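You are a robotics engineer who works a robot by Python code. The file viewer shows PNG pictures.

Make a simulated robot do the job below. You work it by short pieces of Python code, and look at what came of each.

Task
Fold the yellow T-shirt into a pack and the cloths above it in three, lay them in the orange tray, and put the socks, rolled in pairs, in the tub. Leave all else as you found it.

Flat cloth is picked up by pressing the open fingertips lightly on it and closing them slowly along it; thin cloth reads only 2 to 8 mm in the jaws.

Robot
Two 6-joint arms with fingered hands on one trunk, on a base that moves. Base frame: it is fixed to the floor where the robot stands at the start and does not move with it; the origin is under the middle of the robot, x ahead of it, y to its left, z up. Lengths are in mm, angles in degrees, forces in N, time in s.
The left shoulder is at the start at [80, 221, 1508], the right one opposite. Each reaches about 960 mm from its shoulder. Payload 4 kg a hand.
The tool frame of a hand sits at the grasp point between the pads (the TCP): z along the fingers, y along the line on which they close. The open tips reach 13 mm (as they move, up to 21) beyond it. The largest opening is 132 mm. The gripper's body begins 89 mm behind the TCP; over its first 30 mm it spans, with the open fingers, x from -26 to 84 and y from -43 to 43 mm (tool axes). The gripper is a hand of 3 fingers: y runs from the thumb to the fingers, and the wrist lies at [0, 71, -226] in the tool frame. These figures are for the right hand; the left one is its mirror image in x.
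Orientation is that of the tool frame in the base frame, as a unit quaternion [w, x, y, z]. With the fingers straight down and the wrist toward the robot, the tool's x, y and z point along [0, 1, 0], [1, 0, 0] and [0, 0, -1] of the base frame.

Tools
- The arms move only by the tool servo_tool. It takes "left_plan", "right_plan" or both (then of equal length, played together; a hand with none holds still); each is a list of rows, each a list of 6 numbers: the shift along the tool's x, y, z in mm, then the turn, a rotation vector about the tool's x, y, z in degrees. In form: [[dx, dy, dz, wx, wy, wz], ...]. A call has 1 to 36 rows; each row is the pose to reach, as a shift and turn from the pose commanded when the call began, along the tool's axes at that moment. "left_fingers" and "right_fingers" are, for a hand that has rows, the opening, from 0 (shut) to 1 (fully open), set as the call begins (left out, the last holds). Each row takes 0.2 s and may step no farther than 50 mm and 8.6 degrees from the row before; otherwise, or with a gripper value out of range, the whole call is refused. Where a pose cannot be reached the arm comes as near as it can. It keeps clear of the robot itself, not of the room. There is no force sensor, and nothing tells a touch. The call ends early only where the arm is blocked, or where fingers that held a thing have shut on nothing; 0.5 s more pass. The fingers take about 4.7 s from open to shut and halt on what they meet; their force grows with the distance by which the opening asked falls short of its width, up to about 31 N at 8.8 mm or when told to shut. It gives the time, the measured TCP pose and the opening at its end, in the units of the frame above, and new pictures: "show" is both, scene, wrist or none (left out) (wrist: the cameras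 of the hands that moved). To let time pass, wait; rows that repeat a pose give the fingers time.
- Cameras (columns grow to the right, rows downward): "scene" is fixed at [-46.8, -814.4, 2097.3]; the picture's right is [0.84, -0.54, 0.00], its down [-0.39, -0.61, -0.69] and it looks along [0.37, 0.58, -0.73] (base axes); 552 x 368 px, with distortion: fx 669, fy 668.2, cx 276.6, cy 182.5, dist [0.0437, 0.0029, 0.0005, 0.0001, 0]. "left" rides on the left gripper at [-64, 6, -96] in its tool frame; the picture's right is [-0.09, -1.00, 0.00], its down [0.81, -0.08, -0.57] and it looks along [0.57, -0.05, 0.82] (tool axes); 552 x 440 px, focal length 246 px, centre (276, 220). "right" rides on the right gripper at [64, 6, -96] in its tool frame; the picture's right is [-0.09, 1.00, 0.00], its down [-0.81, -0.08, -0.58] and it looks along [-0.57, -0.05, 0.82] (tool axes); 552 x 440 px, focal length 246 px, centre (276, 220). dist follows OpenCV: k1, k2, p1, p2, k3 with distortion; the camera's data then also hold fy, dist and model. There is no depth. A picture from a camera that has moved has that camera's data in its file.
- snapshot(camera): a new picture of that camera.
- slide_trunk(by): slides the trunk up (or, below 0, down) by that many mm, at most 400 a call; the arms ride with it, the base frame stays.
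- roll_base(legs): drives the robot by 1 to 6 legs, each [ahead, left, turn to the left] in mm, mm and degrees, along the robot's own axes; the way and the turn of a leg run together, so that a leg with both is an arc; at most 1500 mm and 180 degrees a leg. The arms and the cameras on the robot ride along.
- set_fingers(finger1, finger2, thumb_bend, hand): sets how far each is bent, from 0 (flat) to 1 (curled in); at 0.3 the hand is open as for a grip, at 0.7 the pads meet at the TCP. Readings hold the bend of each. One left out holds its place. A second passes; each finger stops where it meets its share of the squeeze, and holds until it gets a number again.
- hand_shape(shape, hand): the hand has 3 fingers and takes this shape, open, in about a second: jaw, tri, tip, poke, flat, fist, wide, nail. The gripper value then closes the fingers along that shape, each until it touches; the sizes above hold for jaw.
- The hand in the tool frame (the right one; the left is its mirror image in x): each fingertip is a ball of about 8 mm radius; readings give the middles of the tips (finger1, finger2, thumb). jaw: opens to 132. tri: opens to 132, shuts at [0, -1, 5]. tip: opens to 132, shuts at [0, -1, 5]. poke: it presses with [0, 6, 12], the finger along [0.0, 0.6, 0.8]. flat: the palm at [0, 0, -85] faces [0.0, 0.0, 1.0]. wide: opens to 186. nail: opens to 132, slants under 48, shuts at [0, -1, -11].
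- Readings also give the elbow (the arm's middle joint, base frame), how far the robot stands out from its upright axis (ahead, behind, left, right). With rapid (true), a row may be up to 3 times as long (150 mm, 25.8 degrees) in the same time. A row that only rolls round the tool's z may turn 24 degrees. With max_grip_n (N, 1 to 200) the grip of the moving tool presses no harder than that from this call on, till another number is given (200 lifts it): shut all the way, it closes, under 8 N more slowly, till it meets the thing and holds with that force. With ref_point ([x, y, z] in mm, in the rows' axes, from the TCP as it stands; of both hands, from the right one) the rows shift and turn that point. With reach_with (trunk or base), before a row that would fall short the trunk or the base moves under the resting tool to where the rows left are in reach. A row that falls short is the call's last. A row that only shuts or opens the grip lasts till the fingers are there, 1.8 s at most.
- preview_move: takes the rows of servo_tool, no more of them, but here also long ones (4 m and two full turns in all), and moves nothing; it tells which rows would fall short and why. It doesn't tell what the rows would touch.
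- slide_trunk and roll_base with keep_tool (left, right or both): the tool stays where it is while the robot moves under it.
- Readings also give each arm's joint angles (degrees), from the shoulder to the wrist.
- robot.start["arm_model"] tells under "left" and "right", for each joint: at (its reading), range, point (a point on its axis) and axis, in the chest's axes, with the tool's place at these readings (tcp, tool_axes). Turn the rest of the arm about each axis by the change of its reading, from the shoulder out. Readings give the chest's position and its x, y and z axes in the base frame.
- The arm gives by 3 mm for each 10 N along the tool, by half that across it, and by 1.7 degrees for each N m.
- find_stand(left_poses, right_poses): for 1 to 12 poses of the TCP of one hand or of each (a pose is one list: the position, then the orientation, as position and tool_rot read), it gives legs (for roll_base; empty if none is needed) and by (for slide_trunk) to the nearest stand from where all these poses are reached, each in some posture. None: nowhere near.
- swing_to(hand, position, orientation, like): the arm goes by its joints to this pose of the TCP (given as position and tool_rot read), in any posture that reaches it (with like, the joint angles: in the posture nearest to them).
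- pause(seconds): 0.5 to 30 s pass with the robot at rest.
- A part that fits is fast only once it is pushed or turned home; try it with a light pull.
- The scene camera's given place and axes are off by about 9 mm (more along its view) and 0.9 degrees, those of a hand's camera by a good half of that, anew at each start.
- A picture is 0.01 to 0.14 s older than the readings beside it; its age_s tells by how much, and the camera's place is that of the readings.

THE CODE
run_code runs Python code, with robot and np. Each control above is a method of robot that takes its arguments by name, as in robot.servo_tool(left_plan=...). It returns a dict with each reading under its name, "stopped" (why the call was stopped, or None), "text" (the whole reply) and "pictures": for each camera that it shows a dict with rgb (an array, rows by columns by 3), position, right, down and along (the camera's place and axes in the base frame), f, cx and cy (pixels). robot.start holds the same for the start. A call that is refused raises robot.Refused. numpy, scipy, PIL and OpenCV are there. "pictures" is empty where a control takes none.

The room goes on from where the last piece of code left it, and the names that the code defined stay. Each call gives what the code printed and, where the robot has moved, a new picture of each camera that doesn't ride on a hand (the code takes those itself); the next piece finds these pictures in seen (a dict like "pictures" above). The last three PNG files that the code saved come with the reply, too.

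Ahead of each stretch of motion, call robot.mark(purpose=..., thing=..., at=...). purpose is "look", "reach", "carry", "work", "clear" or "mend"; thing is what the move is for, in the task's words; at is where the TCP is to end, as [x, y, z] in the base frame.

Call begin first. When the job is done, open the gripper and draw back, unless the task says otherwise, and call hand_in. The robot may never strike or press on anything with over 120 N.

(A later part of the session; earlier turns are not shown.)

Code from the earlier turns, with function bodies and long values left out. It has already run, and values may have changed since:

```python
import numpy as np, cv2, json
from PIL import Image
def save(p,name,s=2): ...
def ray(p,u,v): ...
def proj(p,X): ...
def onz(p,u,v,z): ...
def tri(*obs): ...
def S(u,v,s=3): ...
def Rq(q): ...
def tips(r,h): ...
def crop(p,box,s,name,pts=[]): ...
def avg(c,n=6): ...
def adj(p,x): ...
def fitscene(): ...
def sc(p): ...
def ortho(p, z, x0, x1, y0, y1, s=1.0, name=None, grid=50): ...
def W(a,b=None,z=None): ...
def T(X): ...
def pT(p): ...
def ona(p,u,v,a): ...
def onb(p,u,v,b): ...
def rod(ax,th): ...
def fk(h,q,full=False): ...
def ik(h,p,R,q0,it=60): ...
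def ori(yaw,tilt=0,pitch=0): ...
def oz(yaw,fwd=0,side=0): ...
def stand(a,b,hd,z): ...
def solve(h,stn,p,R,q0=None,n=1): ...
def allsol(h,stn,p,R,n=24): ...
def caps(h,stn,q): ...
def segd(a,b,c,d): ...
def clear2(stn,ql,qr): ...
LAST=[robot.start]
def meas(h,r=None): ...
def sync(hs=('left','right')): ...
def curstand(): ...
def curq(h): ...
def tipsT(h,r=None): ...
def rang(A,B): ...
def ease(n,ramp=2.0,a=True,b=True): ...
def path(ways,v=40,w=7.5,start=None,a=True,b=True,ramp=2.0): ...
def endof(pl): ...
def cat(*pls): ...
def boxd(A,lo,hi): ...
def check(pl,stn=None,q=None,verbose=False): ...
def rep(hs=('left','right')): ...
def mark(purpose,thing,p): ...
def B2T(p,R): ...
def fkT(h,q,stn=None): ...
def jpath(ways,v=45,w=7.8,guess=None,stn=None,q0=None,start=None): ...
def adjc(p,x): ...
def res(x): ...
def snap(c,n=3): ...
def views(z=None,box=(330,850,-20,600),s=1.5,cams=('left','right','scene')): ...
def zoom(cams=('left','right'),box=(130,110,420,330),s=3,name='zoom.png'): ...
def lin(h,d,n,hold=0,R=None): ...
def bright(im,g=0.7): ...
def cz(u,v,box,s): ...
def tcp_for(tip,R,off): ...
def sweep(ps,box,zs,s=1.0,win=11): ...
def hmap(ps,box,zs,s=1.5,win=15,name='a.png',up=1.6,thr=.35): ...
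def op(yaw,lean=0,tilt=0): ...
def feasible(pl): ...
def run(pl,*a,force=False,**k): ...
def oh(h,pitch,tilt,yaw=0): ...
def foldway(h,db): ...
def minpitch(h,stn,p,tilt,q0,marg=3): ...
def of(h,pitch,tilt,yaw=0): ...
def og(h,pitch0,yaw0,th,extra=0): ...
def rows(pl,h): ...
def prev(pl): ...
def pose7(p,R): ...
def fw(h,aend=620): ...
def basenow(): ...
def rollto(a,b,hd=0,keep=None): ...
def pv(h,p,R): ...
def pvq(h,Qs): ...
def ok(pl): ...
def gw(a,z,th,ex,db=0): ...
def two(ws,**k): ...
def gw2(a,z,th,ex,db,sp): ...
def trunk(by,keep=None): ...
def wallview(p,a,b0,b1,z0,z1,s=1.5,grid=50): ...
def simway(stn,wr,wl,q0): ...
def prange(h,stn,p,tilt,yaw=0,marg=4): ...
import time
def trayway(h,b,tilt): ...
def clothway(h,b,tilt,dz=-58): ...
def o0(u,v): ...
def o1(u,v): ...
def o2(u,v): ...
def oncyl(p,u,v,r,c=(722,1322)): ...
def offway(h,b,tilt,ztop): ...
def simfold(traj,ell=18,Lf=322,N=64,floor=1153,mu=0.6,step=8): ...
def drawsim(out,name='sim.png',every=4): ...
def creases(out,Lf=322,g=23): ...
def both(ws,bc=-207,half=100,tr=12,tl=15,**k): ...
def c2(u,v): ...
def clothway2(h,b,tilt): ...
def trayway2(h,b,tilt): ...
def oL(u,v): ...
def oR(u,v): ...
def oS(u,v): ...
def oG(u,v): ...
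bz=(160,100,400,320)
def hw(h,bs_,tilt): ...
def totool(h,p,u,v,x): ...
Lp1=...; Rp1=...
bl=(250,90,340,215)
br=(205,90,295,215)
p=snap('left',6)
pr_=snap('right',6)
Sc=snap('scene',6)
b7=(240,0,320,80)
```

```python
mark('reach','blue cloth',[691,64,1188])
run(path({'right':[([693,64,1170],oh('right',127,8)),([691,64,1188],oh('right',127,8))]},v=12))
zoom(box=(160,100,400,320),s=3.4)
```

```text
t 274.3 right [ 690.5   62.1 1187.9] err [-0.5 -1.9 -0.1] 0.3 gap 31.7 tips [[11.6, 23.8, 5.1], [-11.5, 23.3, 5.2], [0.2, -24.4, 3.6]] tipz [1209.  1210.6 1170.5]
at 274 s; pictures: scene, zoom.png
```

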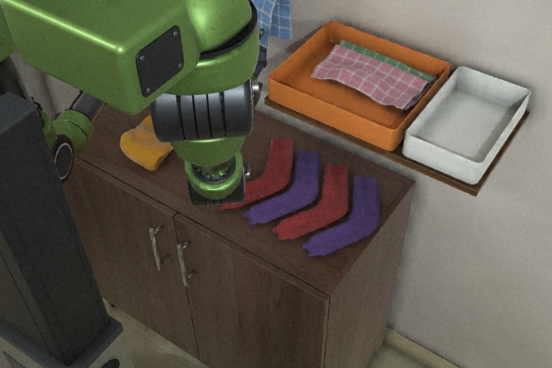

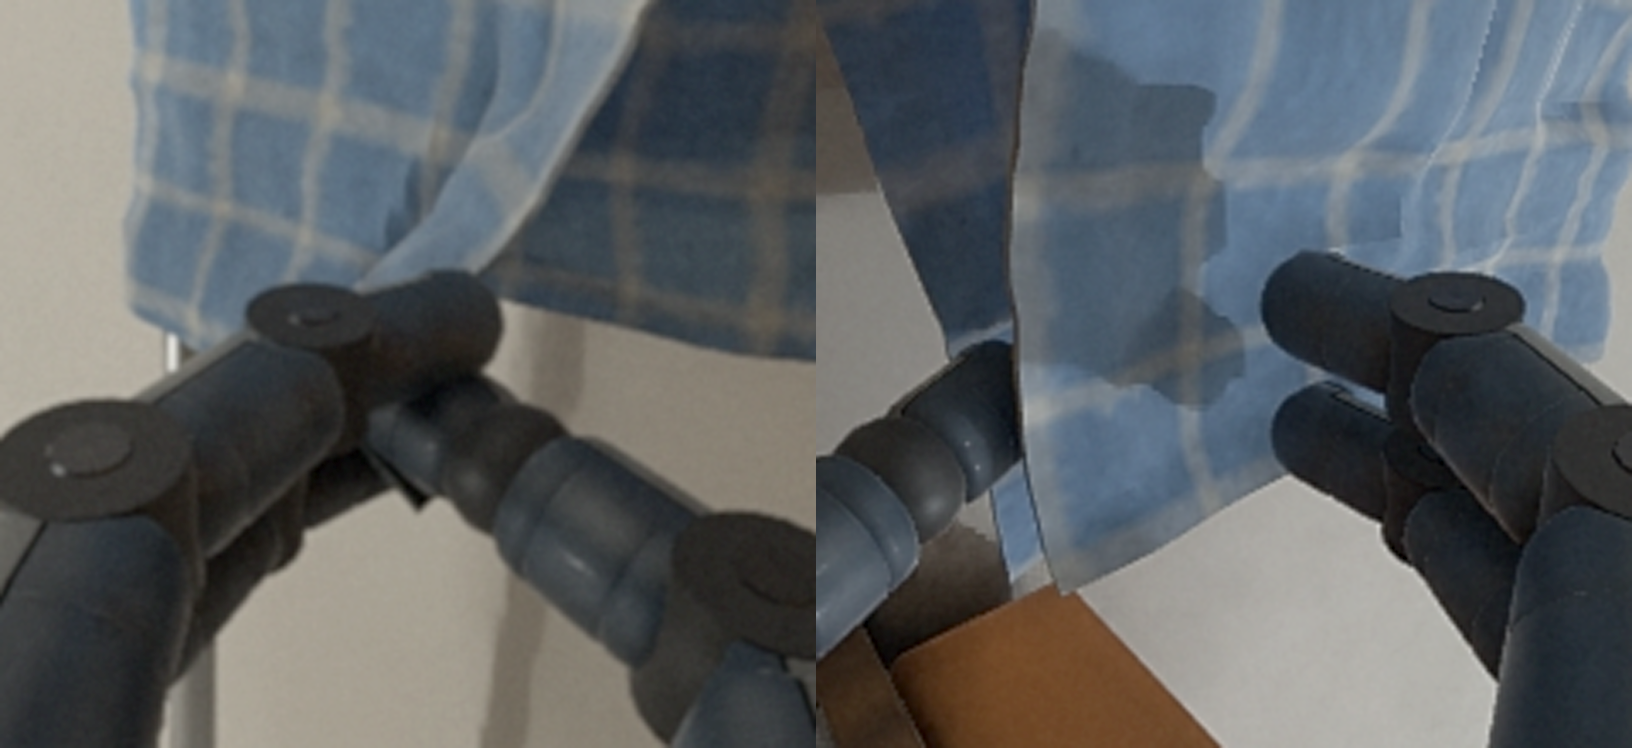

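```python
run({'right':lin('right',[0,0,0],1,0)},fr=0,quiet=True)
mark('mend','blue cloth',[684,233,1193])
run(path({'right':[([660,62,1204],oh('right',124,8))],'left':[([682,236,1178],oh('left',127,15))]},v=18))
run({'left':lin('left',[0,0,0],1,0)},fl=0.24)
zoom(box=(160,100,400,320),s=3.4); pl_=snap('left',6)
```

```text
t 278.5 right [ 660.1   59.8 1204.7] err [ 0.1 -2.2  0.7] 0.2 gap 0.0 tips [[12.1, 4.0, 4.6], [-11.8, 4.6, 6.1], [0.4, -3.4, 3.9]] tipz [1209.6 1212.8 1204. ]
t 278.5 left [ 682.1  234.1 1178.6] err [ 0.1 -1.9  0.6] 0.4 gap 0.0 tips [[-12.8, -4.9, 3.0], [11.7, 4.4, 5.3], [-0.4, 0.4, 3.3]] tipz [1174.4 1187.  1180.8]
t 279.9 left [ 682.   234.1 1178.6] err [ 0.  -1.9  0.6] 0.2 gap 32.0 tips [[-12.4, 23.3, 4.4], [12.6, 24.0, 4.7], [-0.2, -25.0, 4.0]] tipz [1197.8 1202.5 1160.9]
at 280 s; pictures: scene, zoom.png
```

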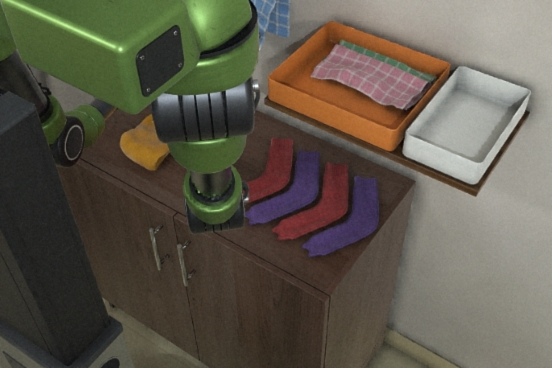

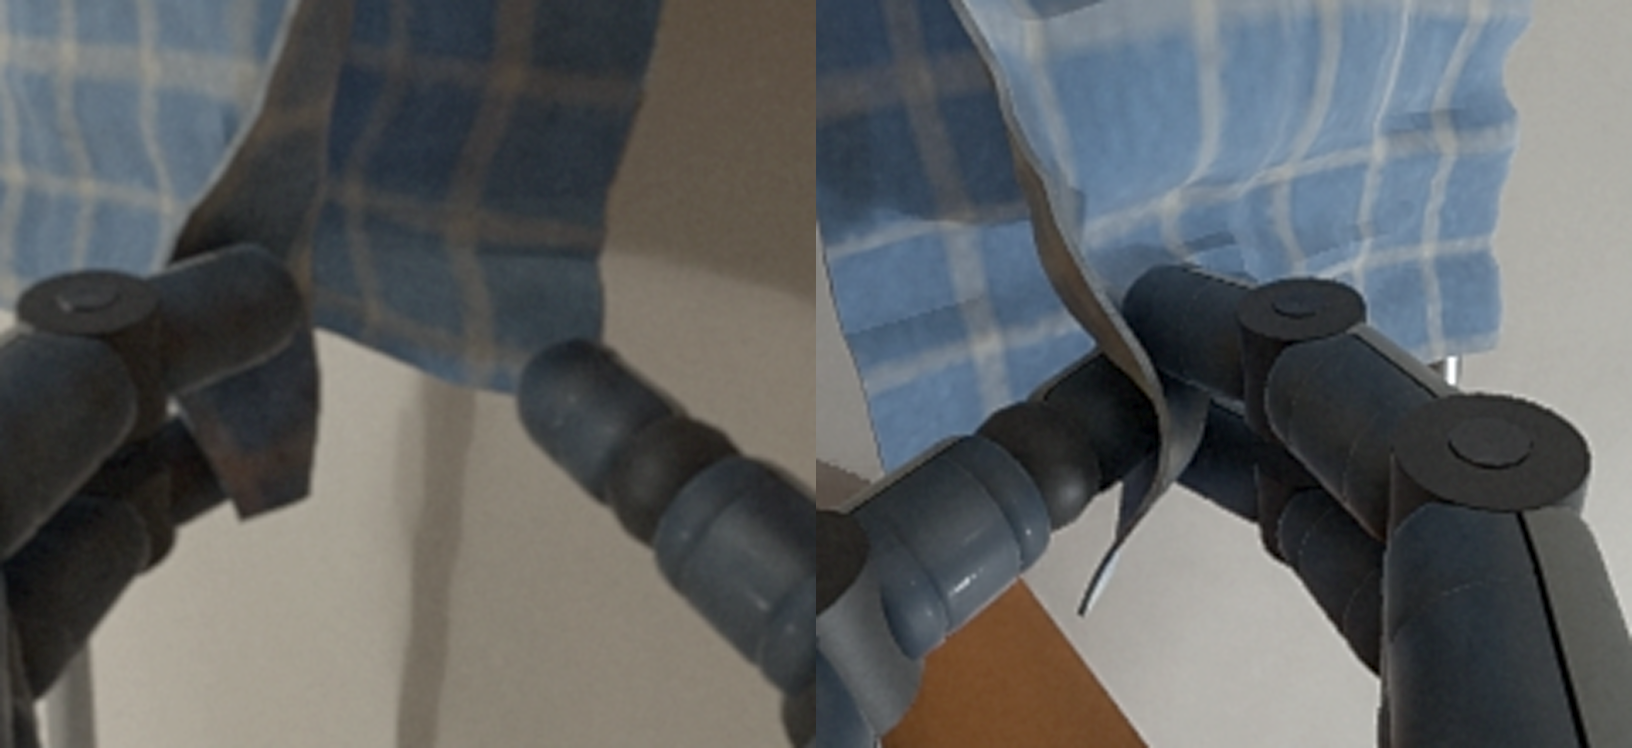

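```python
run(path({'left':[([655,238,1146],oh('left',127,15))]},v=14))
zoom(box=(160,100,400,320),s=3.4); pl_=snap('left',6)
```

```text
t 281.4 left [ 654.6  236.2 1146.6] err [-0.4 -1.8  0.6] 0.4 gap 32.0 tips [[-12.4, 23.3, 4.4], [12.6, 24.0, 4.7], [-0.2, -25.0, 4.0]] tipz [1165.9 1170.5 1128.8]
at 282 s; pictures: scene, zoom.png
```

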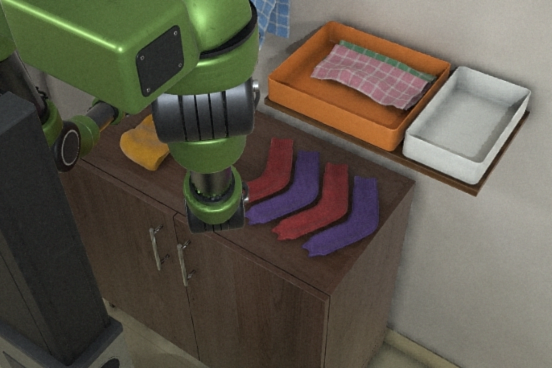

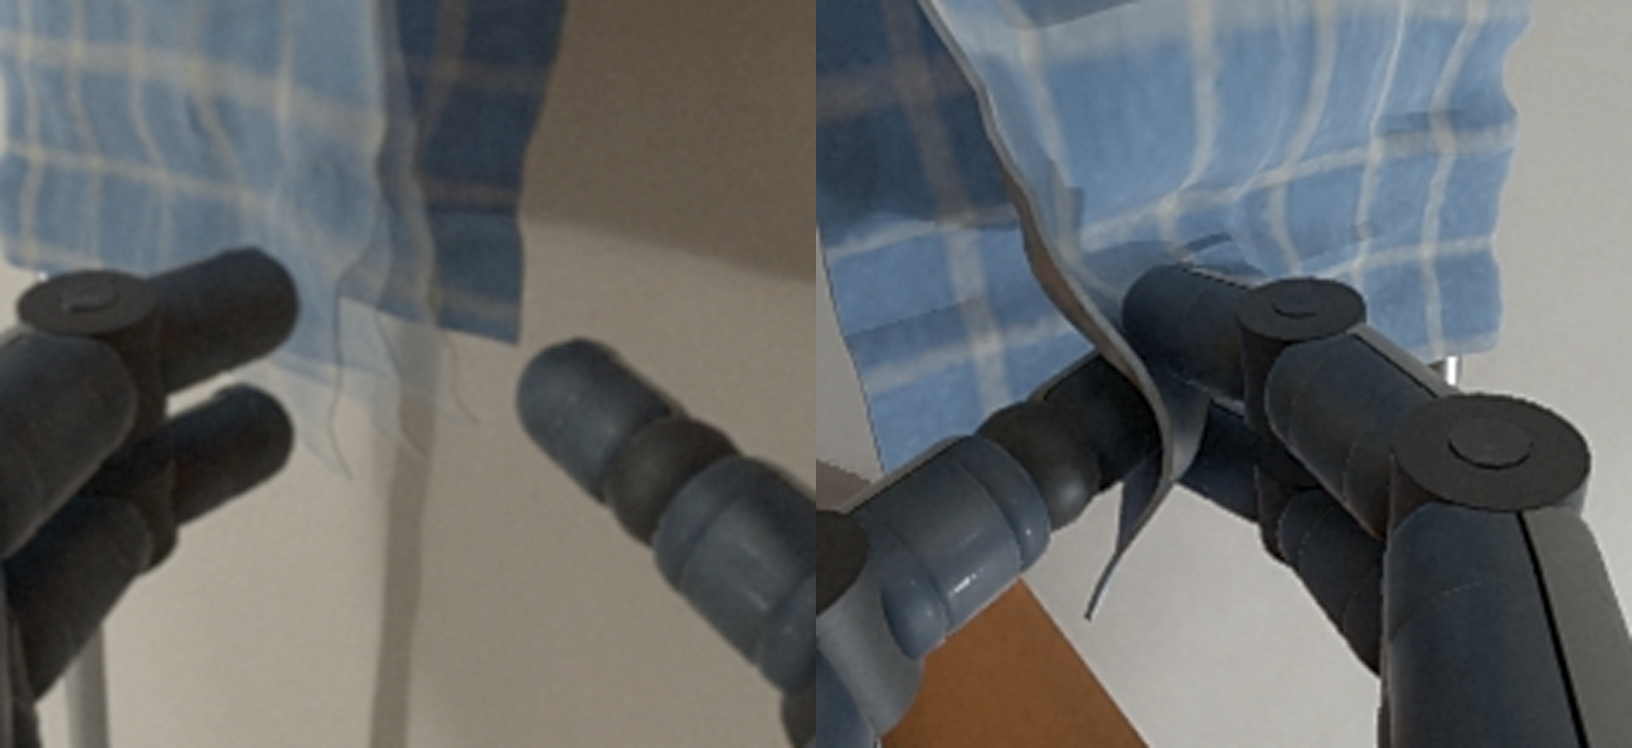

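```python
ims=[]
for i in range(4):
    p=snap('left',1); ims.append(bright(crop(p,(215,110,335,260),3.4,'a.png'),0.75)); time.sleep(0.3)
Image.fromarray(np.hstack(ims)).save('a.png')
```

```text
at 282 s; pictures: a.png
```

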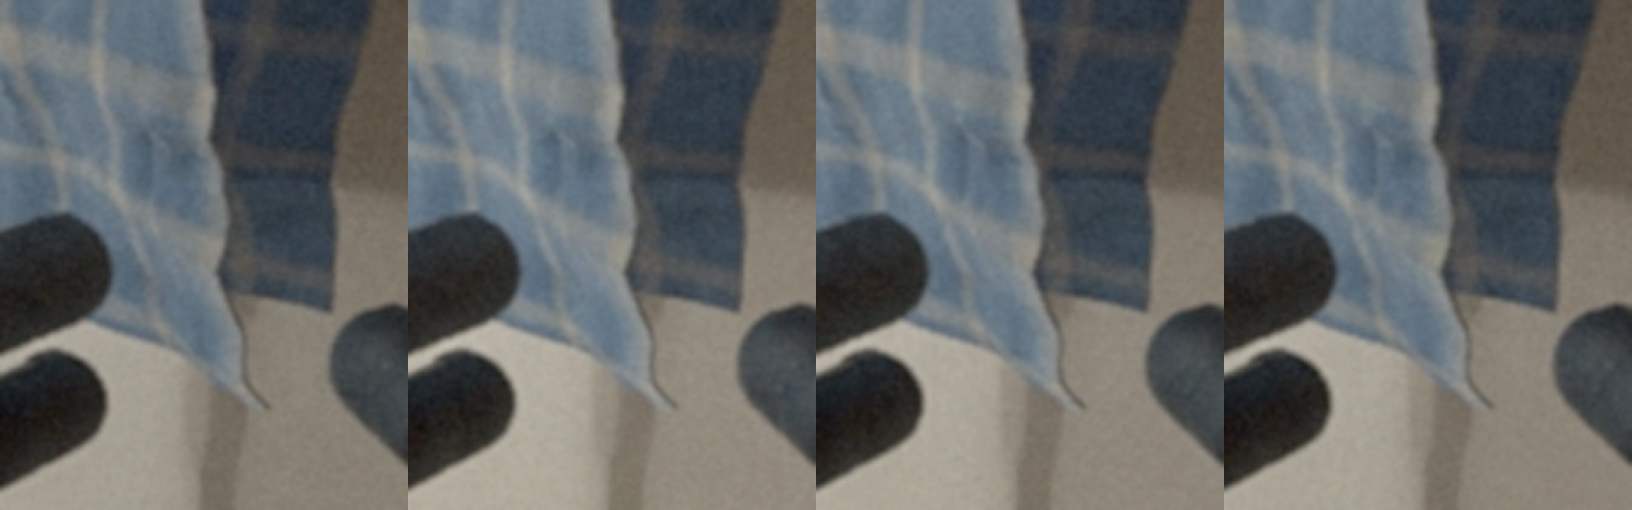

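```python
r=robot.pause(seconds=1.0); LAST[0]=r
pl_=snap('left',4); b8=(200,90,340,260)
Image.fromarray(bright(crop(pl_,b8,6,'a.png'),0.75)).save('a.png')
```

```text
at 283 s; pictures: scene, a.png
```

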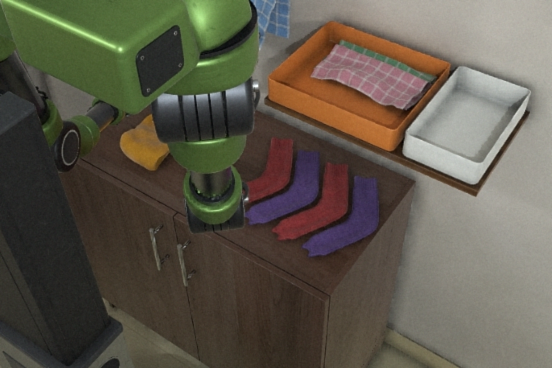

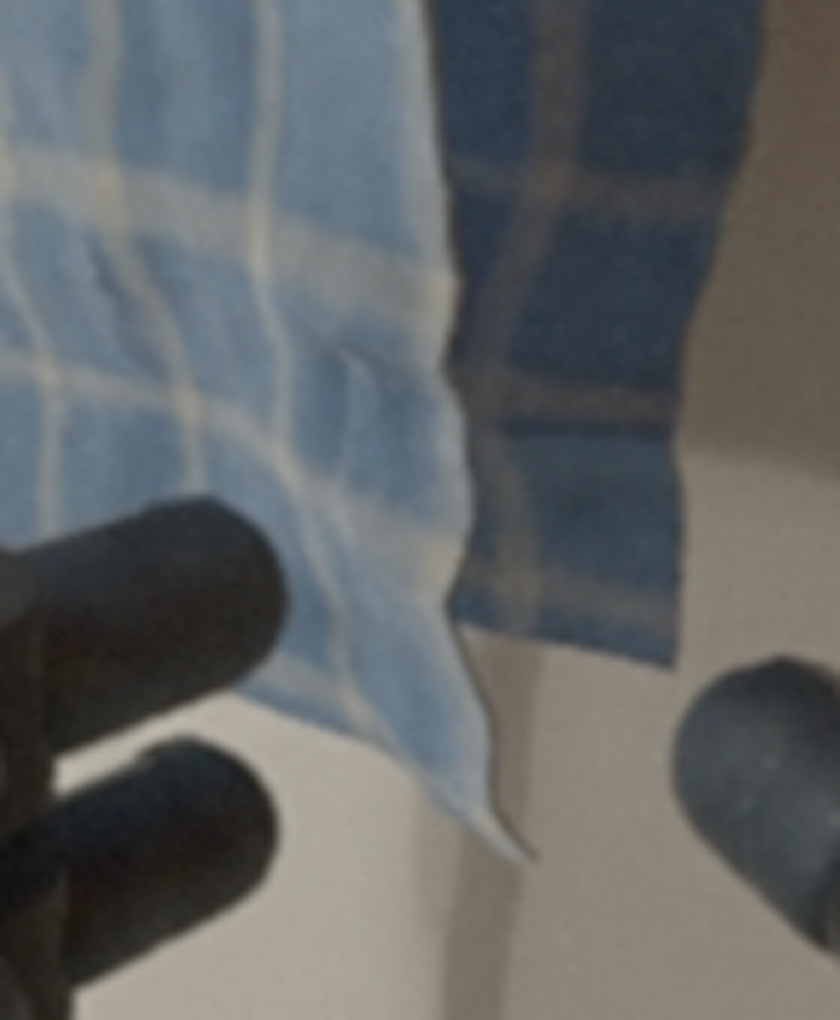

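```python
pts=dict(corner=(535,860),e0=(490,760),s1=(460,565),s2=(455,300),r1s0=(345,690),r1s1=(288,465),r1s2=(260,250))
for r in (148,153,158):
    print(r,{k:oncyl(pl_,*cz(*pts[k],b8,6),r).round().tolist() for k in ('corner','e0','s1','s2')},{k:oncyl(pl_,*cz(*pts[k],b8,6),r-28).round().tolist() for k in ('r1s0','r1s1','r1s2')})
print('back',[onz(pl_,*cz(*uv,b8,6),1168).round().tolist() for uv in ((675,668),(680,440))])
print(tipsT('left').round())
```

```text
148 {'corner': [712.0, 270.0, 1174.0], 'e0': [701.0, 254.0, 1176.0], 's1': [693.0, 230.0, 1177.0], 's2': [690.0, 203.0, 1178.0]} {'r1s0': [707.0, 253.0, 1203.0], 'r1s1': [696.0, 224.0, 1205.0], 'r1s2': [691.0, 200.0, 1206.0]}
153 {'corner': [704.0, 266.0, 1170.0], 'e0': [694.0, 252.0, 1172.0], 's1': [688.0, 229.0, 1173.0], 's2': [684.0, 202.0, 1174.0]} {'r1s0': [702.0, 251.0, 1199.0], 'r1s1': [691.0, 223.0, 1201.0], 'r1s2': [687.0, 200.0, 1202.0]}
158 {'corner': [697.0, 263.0, 1166.0], 'e0': [689.0, 249.0, 1168.0], 's1': [682.0, 227.0, 1169.0], 's2': [679.0, 202.0, 1170.0]} {'r1s0': [696.0, 249.0, 1195.0], 'r1s1': [687.0, 222.0, 1197.0], 'r1s2': [683.0, 199.0, 1198.0]}
back [[731.0, 247.0, 1168.0], [724.0, 217.0, 1168.0]]
[[ 641.  223. 1166.]
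 [ 646.  247. 1171.]
 [ 672.  235. 1129.]]
at 283 s; pictures: none, as the robot has not moved
```

```python
run(path({'left':[([685,233,1168],oh('left',127,15)),([686,233,1194],oh('left',127,15))]},v=12))
zoom(cams=('left',),box=(160,100,400,320),s=3.4)
```

```text
t 285.2 left [ 685.4  231.1 1194.3] err [-0.6 -1.9  0.3] 0.4 gap 32.0 tips [[-12.4, 23.3, 4.4], [12.6, 24.0, 4.7], [-0.2, -25.0, 4.0]] tipz [1213.6 1218.2 1176.5]
at 285 s; pictures: scene, zoom.png
```

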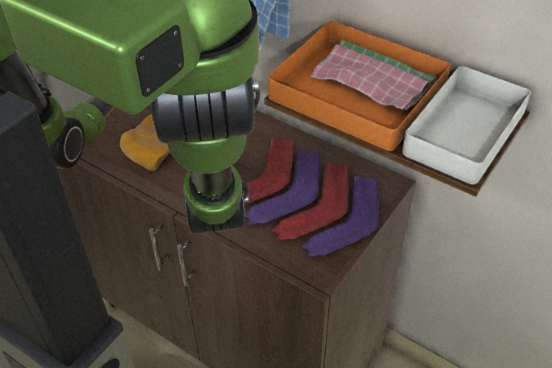

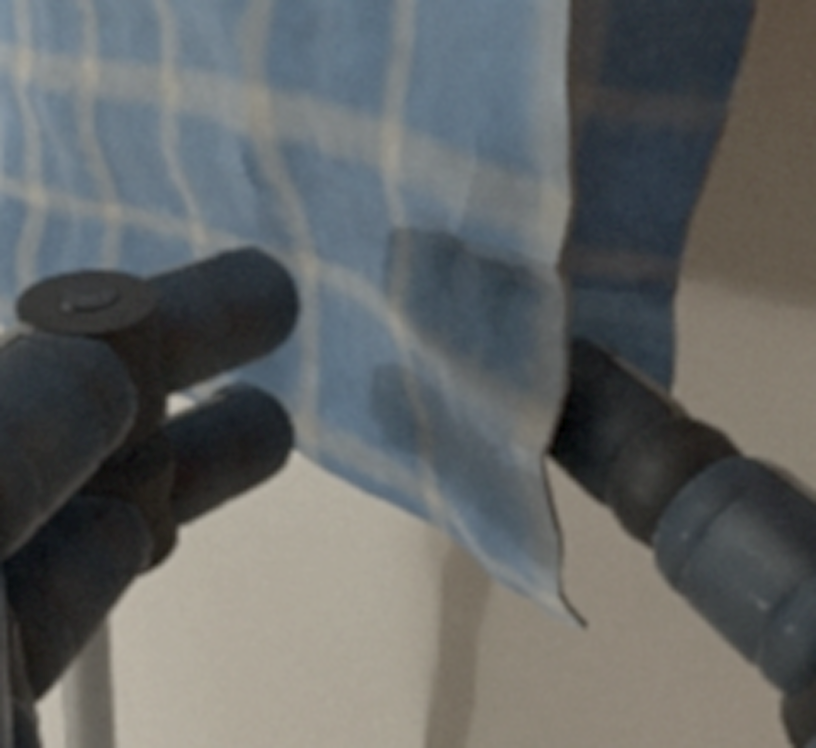

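```python
run({'left':lin('left',[0,0,0],1,0)},fl=0)
zoom(box=(160,100,400,320),s=3.4); print(np.linalg.norm(meas('left')[0]-meas('right')[0]))
```

```text
t 287.1 left [ 685.5  231.1 1194.6] err [-0.5 -1.9  0.6] 0.2 gap 0.0 tips [[-12.3, 5.1, 5.9], [12.4, 4.6, 5.6], [0.5, -4.6, 5.3]] tipz [1200.2 1203.5 1194.1]
173.497377501794
at 287 s; pictures: scene, zoom.png
```

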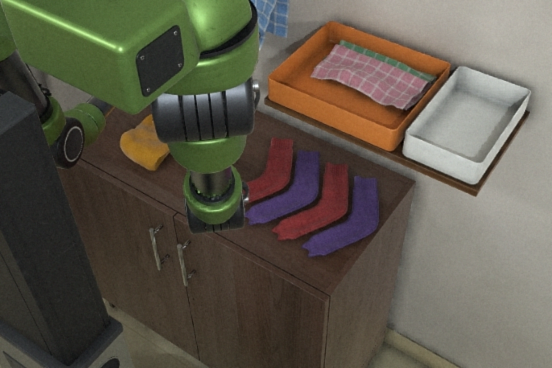

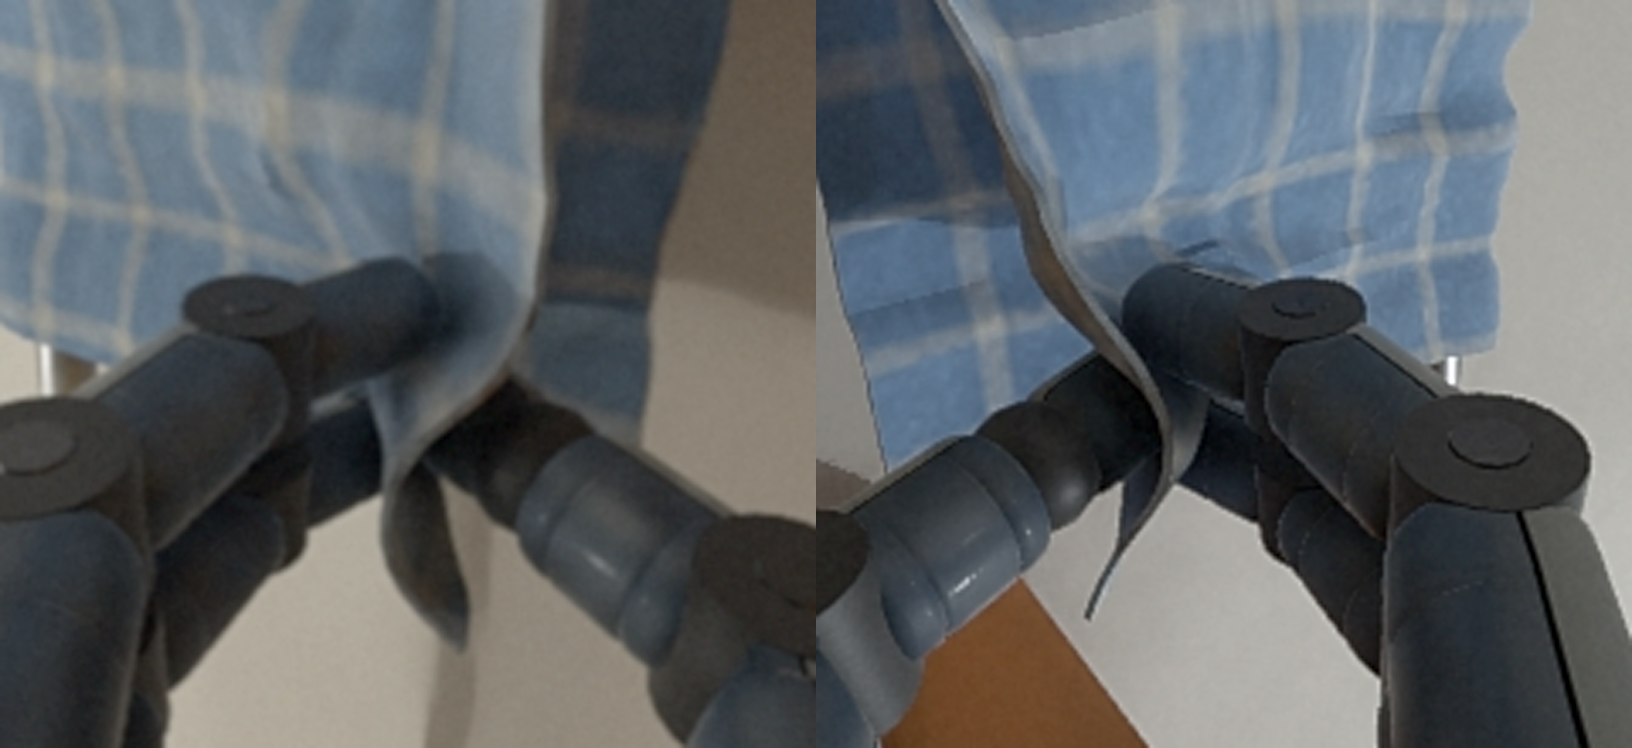

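```python
def hw2(h,b0_,bs_,tilt):
    return offway(h,b0_,tilt,1640)+[([a,b,z],oh(h,p,tilt)) for (a,z,p),b in zip(((622,1635,112),(675,1600,103),(748,1550,92),(768,1500,86)),bs_)]
bcs=np.array([30,-150,-210,-210])
pl=path({'right':hw2('right',56,bcs-91,8),'left':hw2('left',238,bcs+91,15)},v=[32,32,32,32,36,36,30,20])
check(pl)
if ok(pl):
    mark('carry','blue cloth',[768,-301,1500]); run(pl)
    r=robot.pause(seconds=0.5); LAST[0]=r
    Sc=snap('scene',4); Image.fromarray(bright(crop(Sc,(300,0,460,140),7,'a.png'),0.8)).save('a.png'); V=views(cams=('left','right'))
```

```text
rows 32 {'right': [0.0, 0.0, 9.7, 9.9], 'left': [0.0, 0.0, 5.3, 13.7]} arms 48 {'shelf': (42, 'r', 4, 1), 'trayfront': (51, 'r', 4, 1), 'wall': (41, 'l', 5, 31), 'top': (237, 'l', 3, 0), 'rail': (-3, 'l', 5, 0), 'trayleft': (51, 'r', 4, 1), 'trayright': (151, 'r', 1, 31)}
   q {'right': [6.0, 37.0, 113.0, 10.0, -105.0, -6.0], 'left': [-25.0, 42.0, 101.0, -6.0, -98.0, 7.0]}
t 295.3 right [ 767.7 -304.  1500.1] err [-0.3 -3.   0.1] 0.3 gap 0.0 tips [[12.1, 4.0, 4.6], [-11.8, 4.6, 6.1], [0.2, -2.2, 3.4]] tipz [1503.9 1504.2 1497.7]
t 295.3 left [ 767.  -121.8 1499.6] err [-1.  -2.8 -0.4] 0.2 gap 0.0 tips [[-12.0, 3.7, 5.9], [12.1, 4.1, 5.6], [-0.1, -3.2, 3.6]] tipz [1503.1 1503.1 1496.2]
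at 297 s; pictures: scene, a.png, hands.png
```

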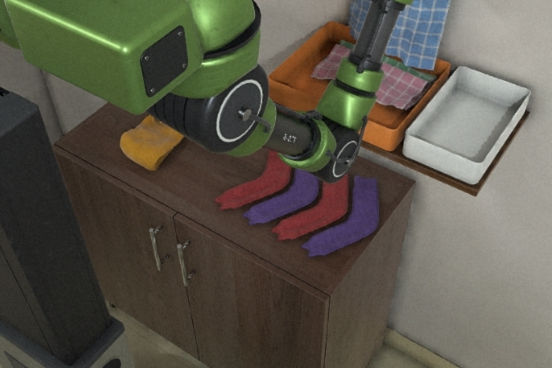

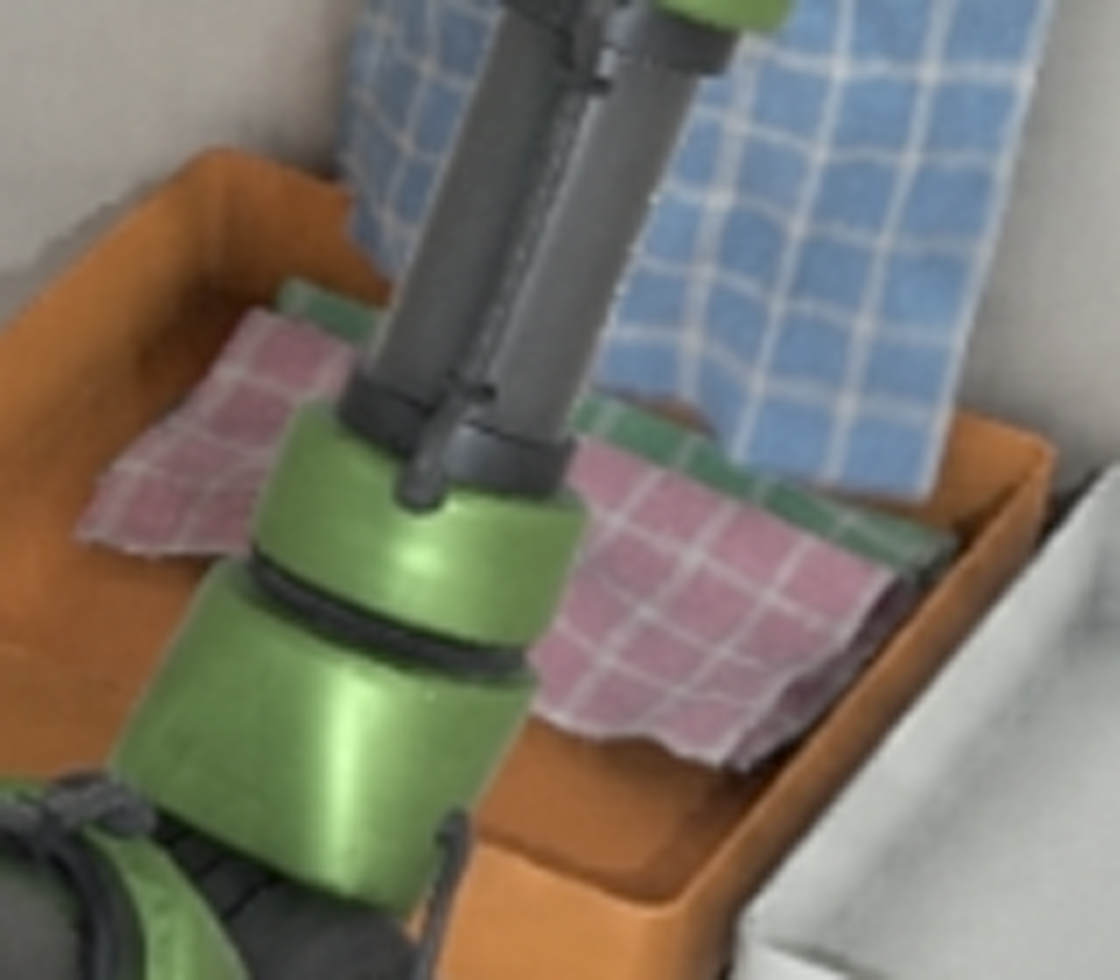

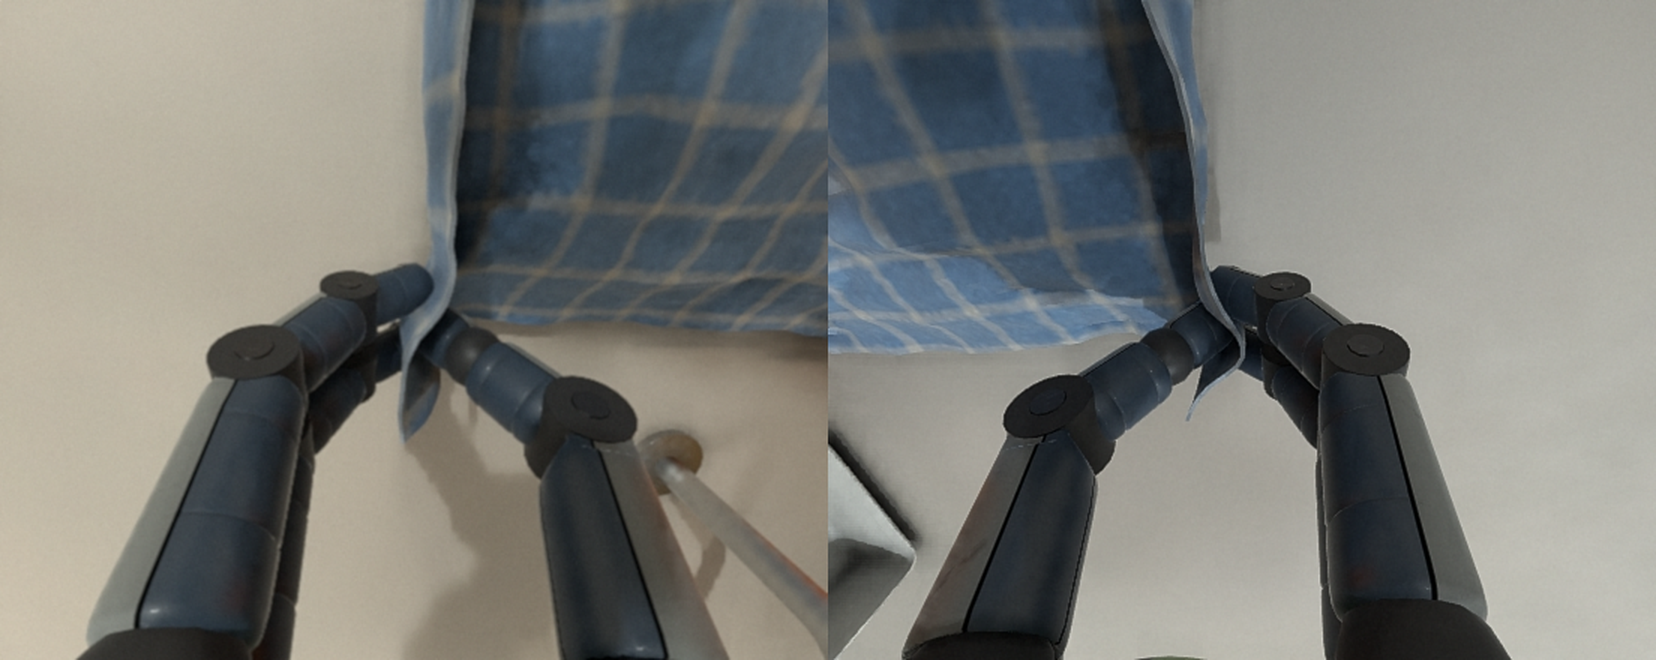

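```python
b9=(300,0,460,140)
for uv in ((930,497),(830,492),(730,455),(690,400),(600,385),(390,280),(348,235)):
    print([ona(Sc,*cz(*uv,b9,7),a).round().tolist() for a in (785,795,808)])
```

```text
[[785.0, -332.0, 1198.0], [795.0, -329.0, 1190.0], [808.0, -324.0, 1180.0]]
[[785.0, -300.0, 1186.0], [795.0, -296.0, 1178.0], [808.0, -292.0, 1168.0]]
[[785.0, -265.0, 1186.0], [795.0, -261.0, 1178.0], [808.0, -256.0, 1168.0]]
[[785.0, -249.0, 1201.0], [795.0, -245.0, 1193.0], [808.0, -239.0, 1183.0]]
[[785.0, -218.0, 1194.0], [795.0, -213.0, 1186.0], [808.0, -208.0, 1176.0]]
[[785.0, -140.0, 1204.0], [795.0, -134.0, 1196.0], [808.0, -128.0, 1186.0]]
[[785.0, -123.0, 1215.0], [795.0, -118.0, 1207.0], [808.0, -111.0, 1197.0]]
at 297 s; pictures: none, as the robot has not moved
```

```python
mark('work','blue cloth',[786,-299,1300])
pl=both([(761,1480,85),(660,1378,77),(786,1300,65)],bc=-208,half=91,tr=8,v=[16,22,22])
check(pl)
if ok(pl):
    run(pl)
    Sc=snap('scene',6); Image.fromarray(bright(crop(Sc,b9,7,'a.png'),0.8)).save('a.png'); V=views(cams=('left','right'))
```

```text
rows 16 {'right': [0.0, 0.0, 5.6, 7.3], 'left': [0.0, 0.0, 11.5, 7.5]} arms 53 {'shelf': (120, 'r', 5, 15), 'trayfront': (104, 'r', 1, 15), 'wall': (22, 'l', 5, 15), 'top': (372, 'r', 1, 8), 'rail': (53, 'l', 4, 15), 'trayleft': (74, 'l', 5, 15), 'trayright': (75, 'r', 5, 15)}
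   q {'right': [5.0, 31.0, 96.0, 8.0, -103.0, -7.0], 'left': [-22.0, 37.0, 84.0, 2.0, -95.0, 10.0]}
t 300.8 right [ 784.8 -301.4 1300.4] err [-1.2 -2.4  0.4] 0.3 gap 0.0 tips [[12.1, 4.0, 4.6], [-11.8, 4.6, 6.1], [0.2, -2.2, 3.4]] tipz [1302.9 1301.3 1297. ]
t 300.8 left [ 784.2 -118.7 1299.2] err [-1.8 -1.7 -0.8] 0.3 gap 0.0 tips [[-12.0, 3.7, 5.9], [12.4, 4.2, 6.0], [-0.8, -2.3, 2.5]] tipz [1301.4 1299.3 1296.2]
at 301 s; pictures: scene, a.png, hands.png
```

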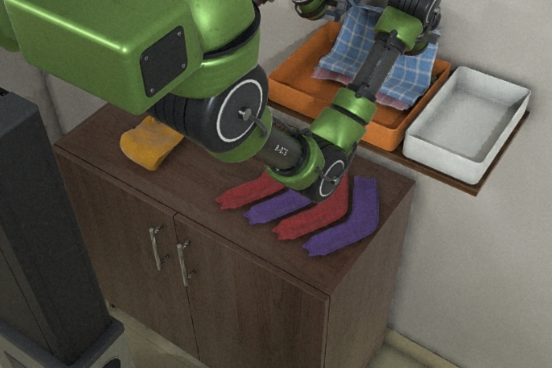

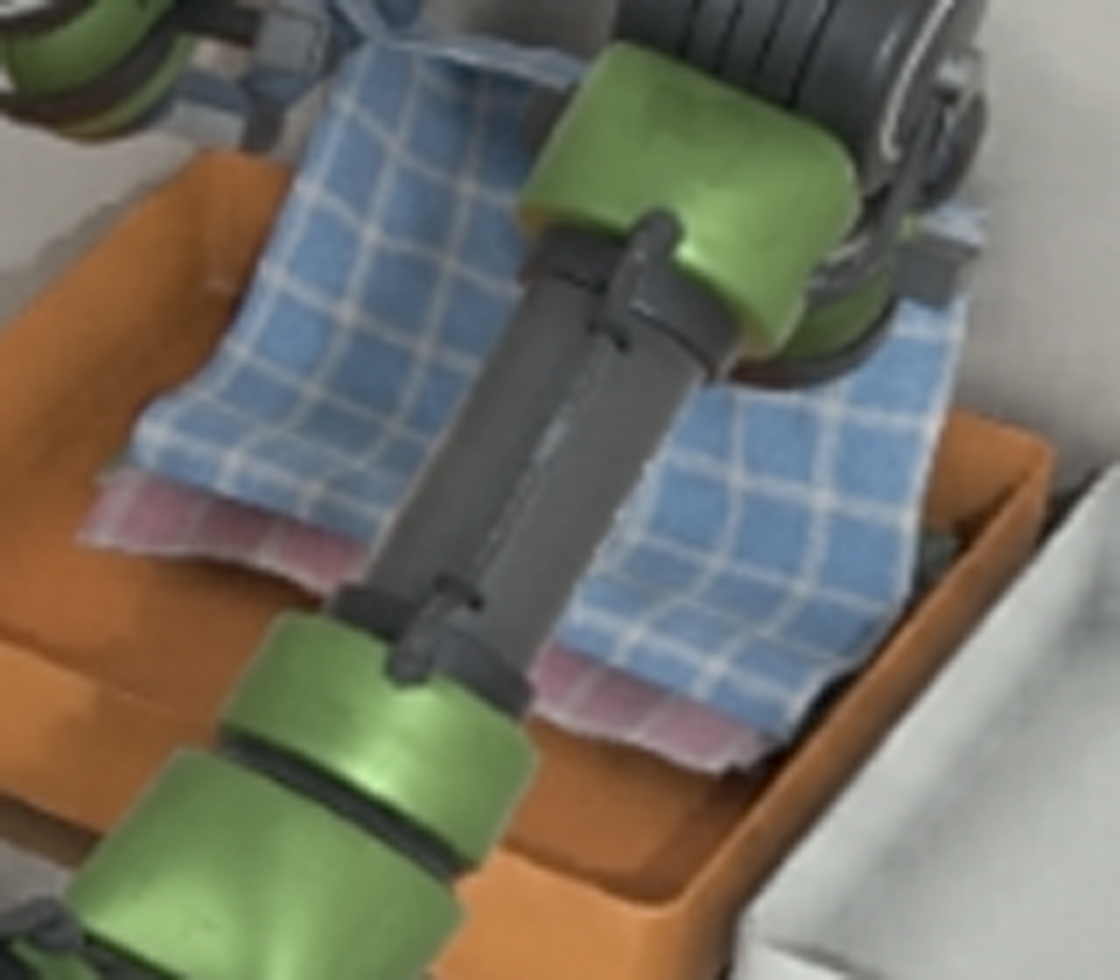

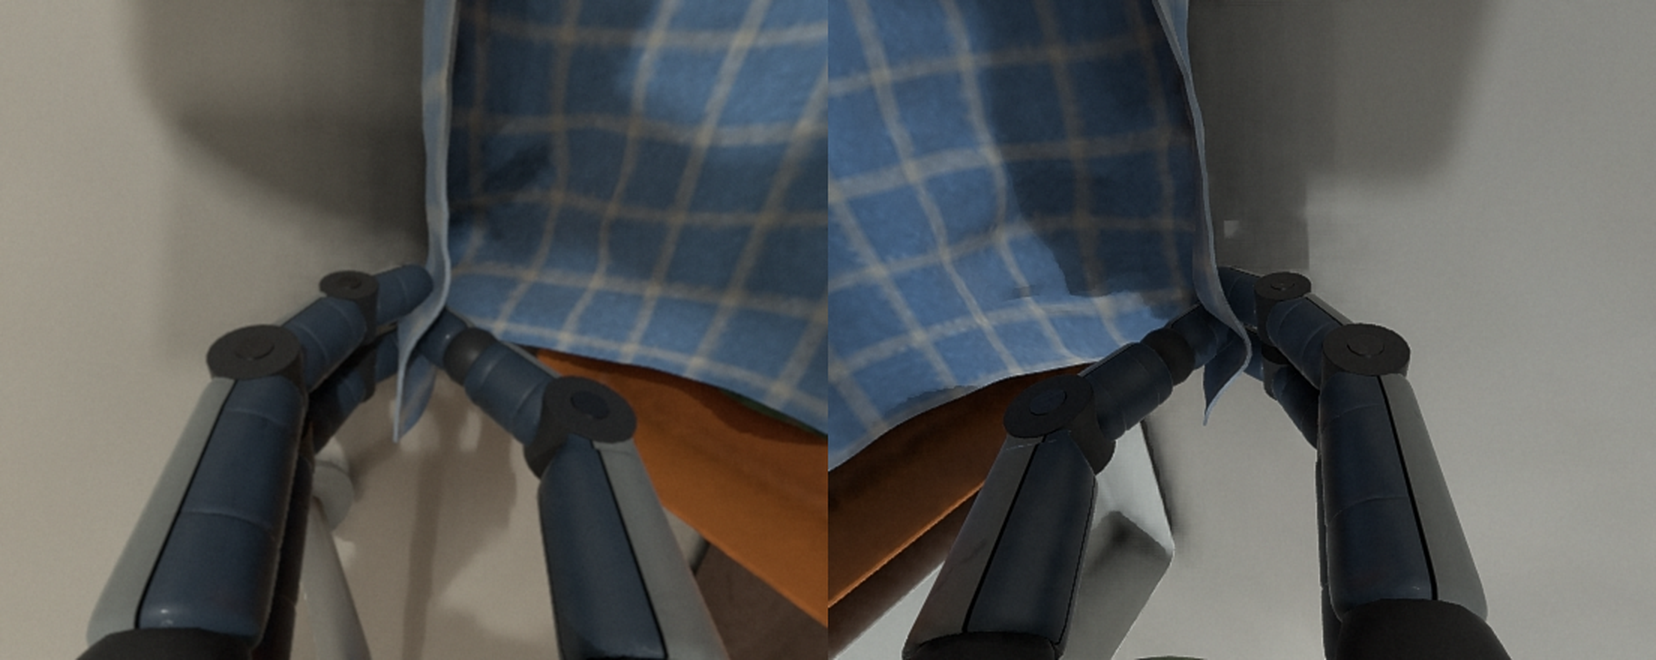

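```python
for uv in ((130,463),(225,495),(370,545),(560,642),(690,698),(780,738)):
    print([onz(Sc,*cz(*uv,b9,7),z).round().tolist() for z in (1172,1180,1188)])
```

```text
[[692.0, -99.0, 1172.0], [683.0, -105.0, 1180.0], [674.0, -110.0, 1188.0]]
[[695.0, -133.0, 1172.0], [686.0, -139.0, 1180.0], [677.0, -144.0, 1188.0]]
[[698.0, -185.0, 1172.0], [689.0, -190.0, 1180.0], [680.0, -194.0, 1188.0]]
[[689.0, -258.0, 1172.0], [680.0, -262.0, 1180.0], [671.0, -266.0, 1188.0]]
[[687.0, -304.0, 1172.0], [678.0, -308.0, 1180.0], [669.0, -311.0, 1188.0]]
[[685.0, -335.0, 1172.0], [676.0, -339.0, 1180.0], [667.0, -342.0, 1188.0]]
at 301 s; pictures: none, as the robot has not moved
```

```python
pl=both([(778,1265,60),(750,1230,56),(711,1206,53)],bc=-208,half=91,tr=8,v=20)
check(pl)
if ok(pl):
    run(pl)
    Sc=snap('scene',6); Image.fromarray(bright(crop(Sc,b9,7,'a.png'),0.8)).save('a.png'); V=views(cams=('left','right'))
```

```text
rows 8 {'right': [0.0, 0.0, 5.7, 2.1], 'left': [0.0, 0.0, 13.6, 2.2]} arms 53 {'shelf': (30, 'l', 5, 7), 'trayfront': (40, 'r', 4, 7), 'wall': (22, 'l', 5, 0), 'top': (378, 'r', 1, 7), 'rail': (49, 'l', 4, 2), 'trayleft': (14, 'l', 5, 7), 'trayright': (19, 'r', 5, 7)}
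   q {'right': [5.0, 22.0, 100.0, 8.0, -109.0, -7.0], 'left': [-24.0, 28.0, 89.0, 6.0, -101.0, 14.0]}
t 303.2 right [ 711.4 -301.  1206.1] err [ 0.4 -2.   0.1] 0.1 gap 0.0 tips [[12.1, 4.0, 4.6], [-11.8, 4.6, 6.1], [0.2, -2.2, 3.4]] tipz [1207.6 1205.1 1202.3]
t 303.2 left [ 710.5 -118.2 1205.6] err [-0.5 -1.2 -0.4] 0.1 gap 0.0 tips [[-12.0, 3.7, 5.9], [12.4, 4.2, 6.0], [-0.8, -2.3, 2.5]] tipz [1207.  1203.6 1202.4]
at 303 s; pictures: scene, a.png, hands.png
```

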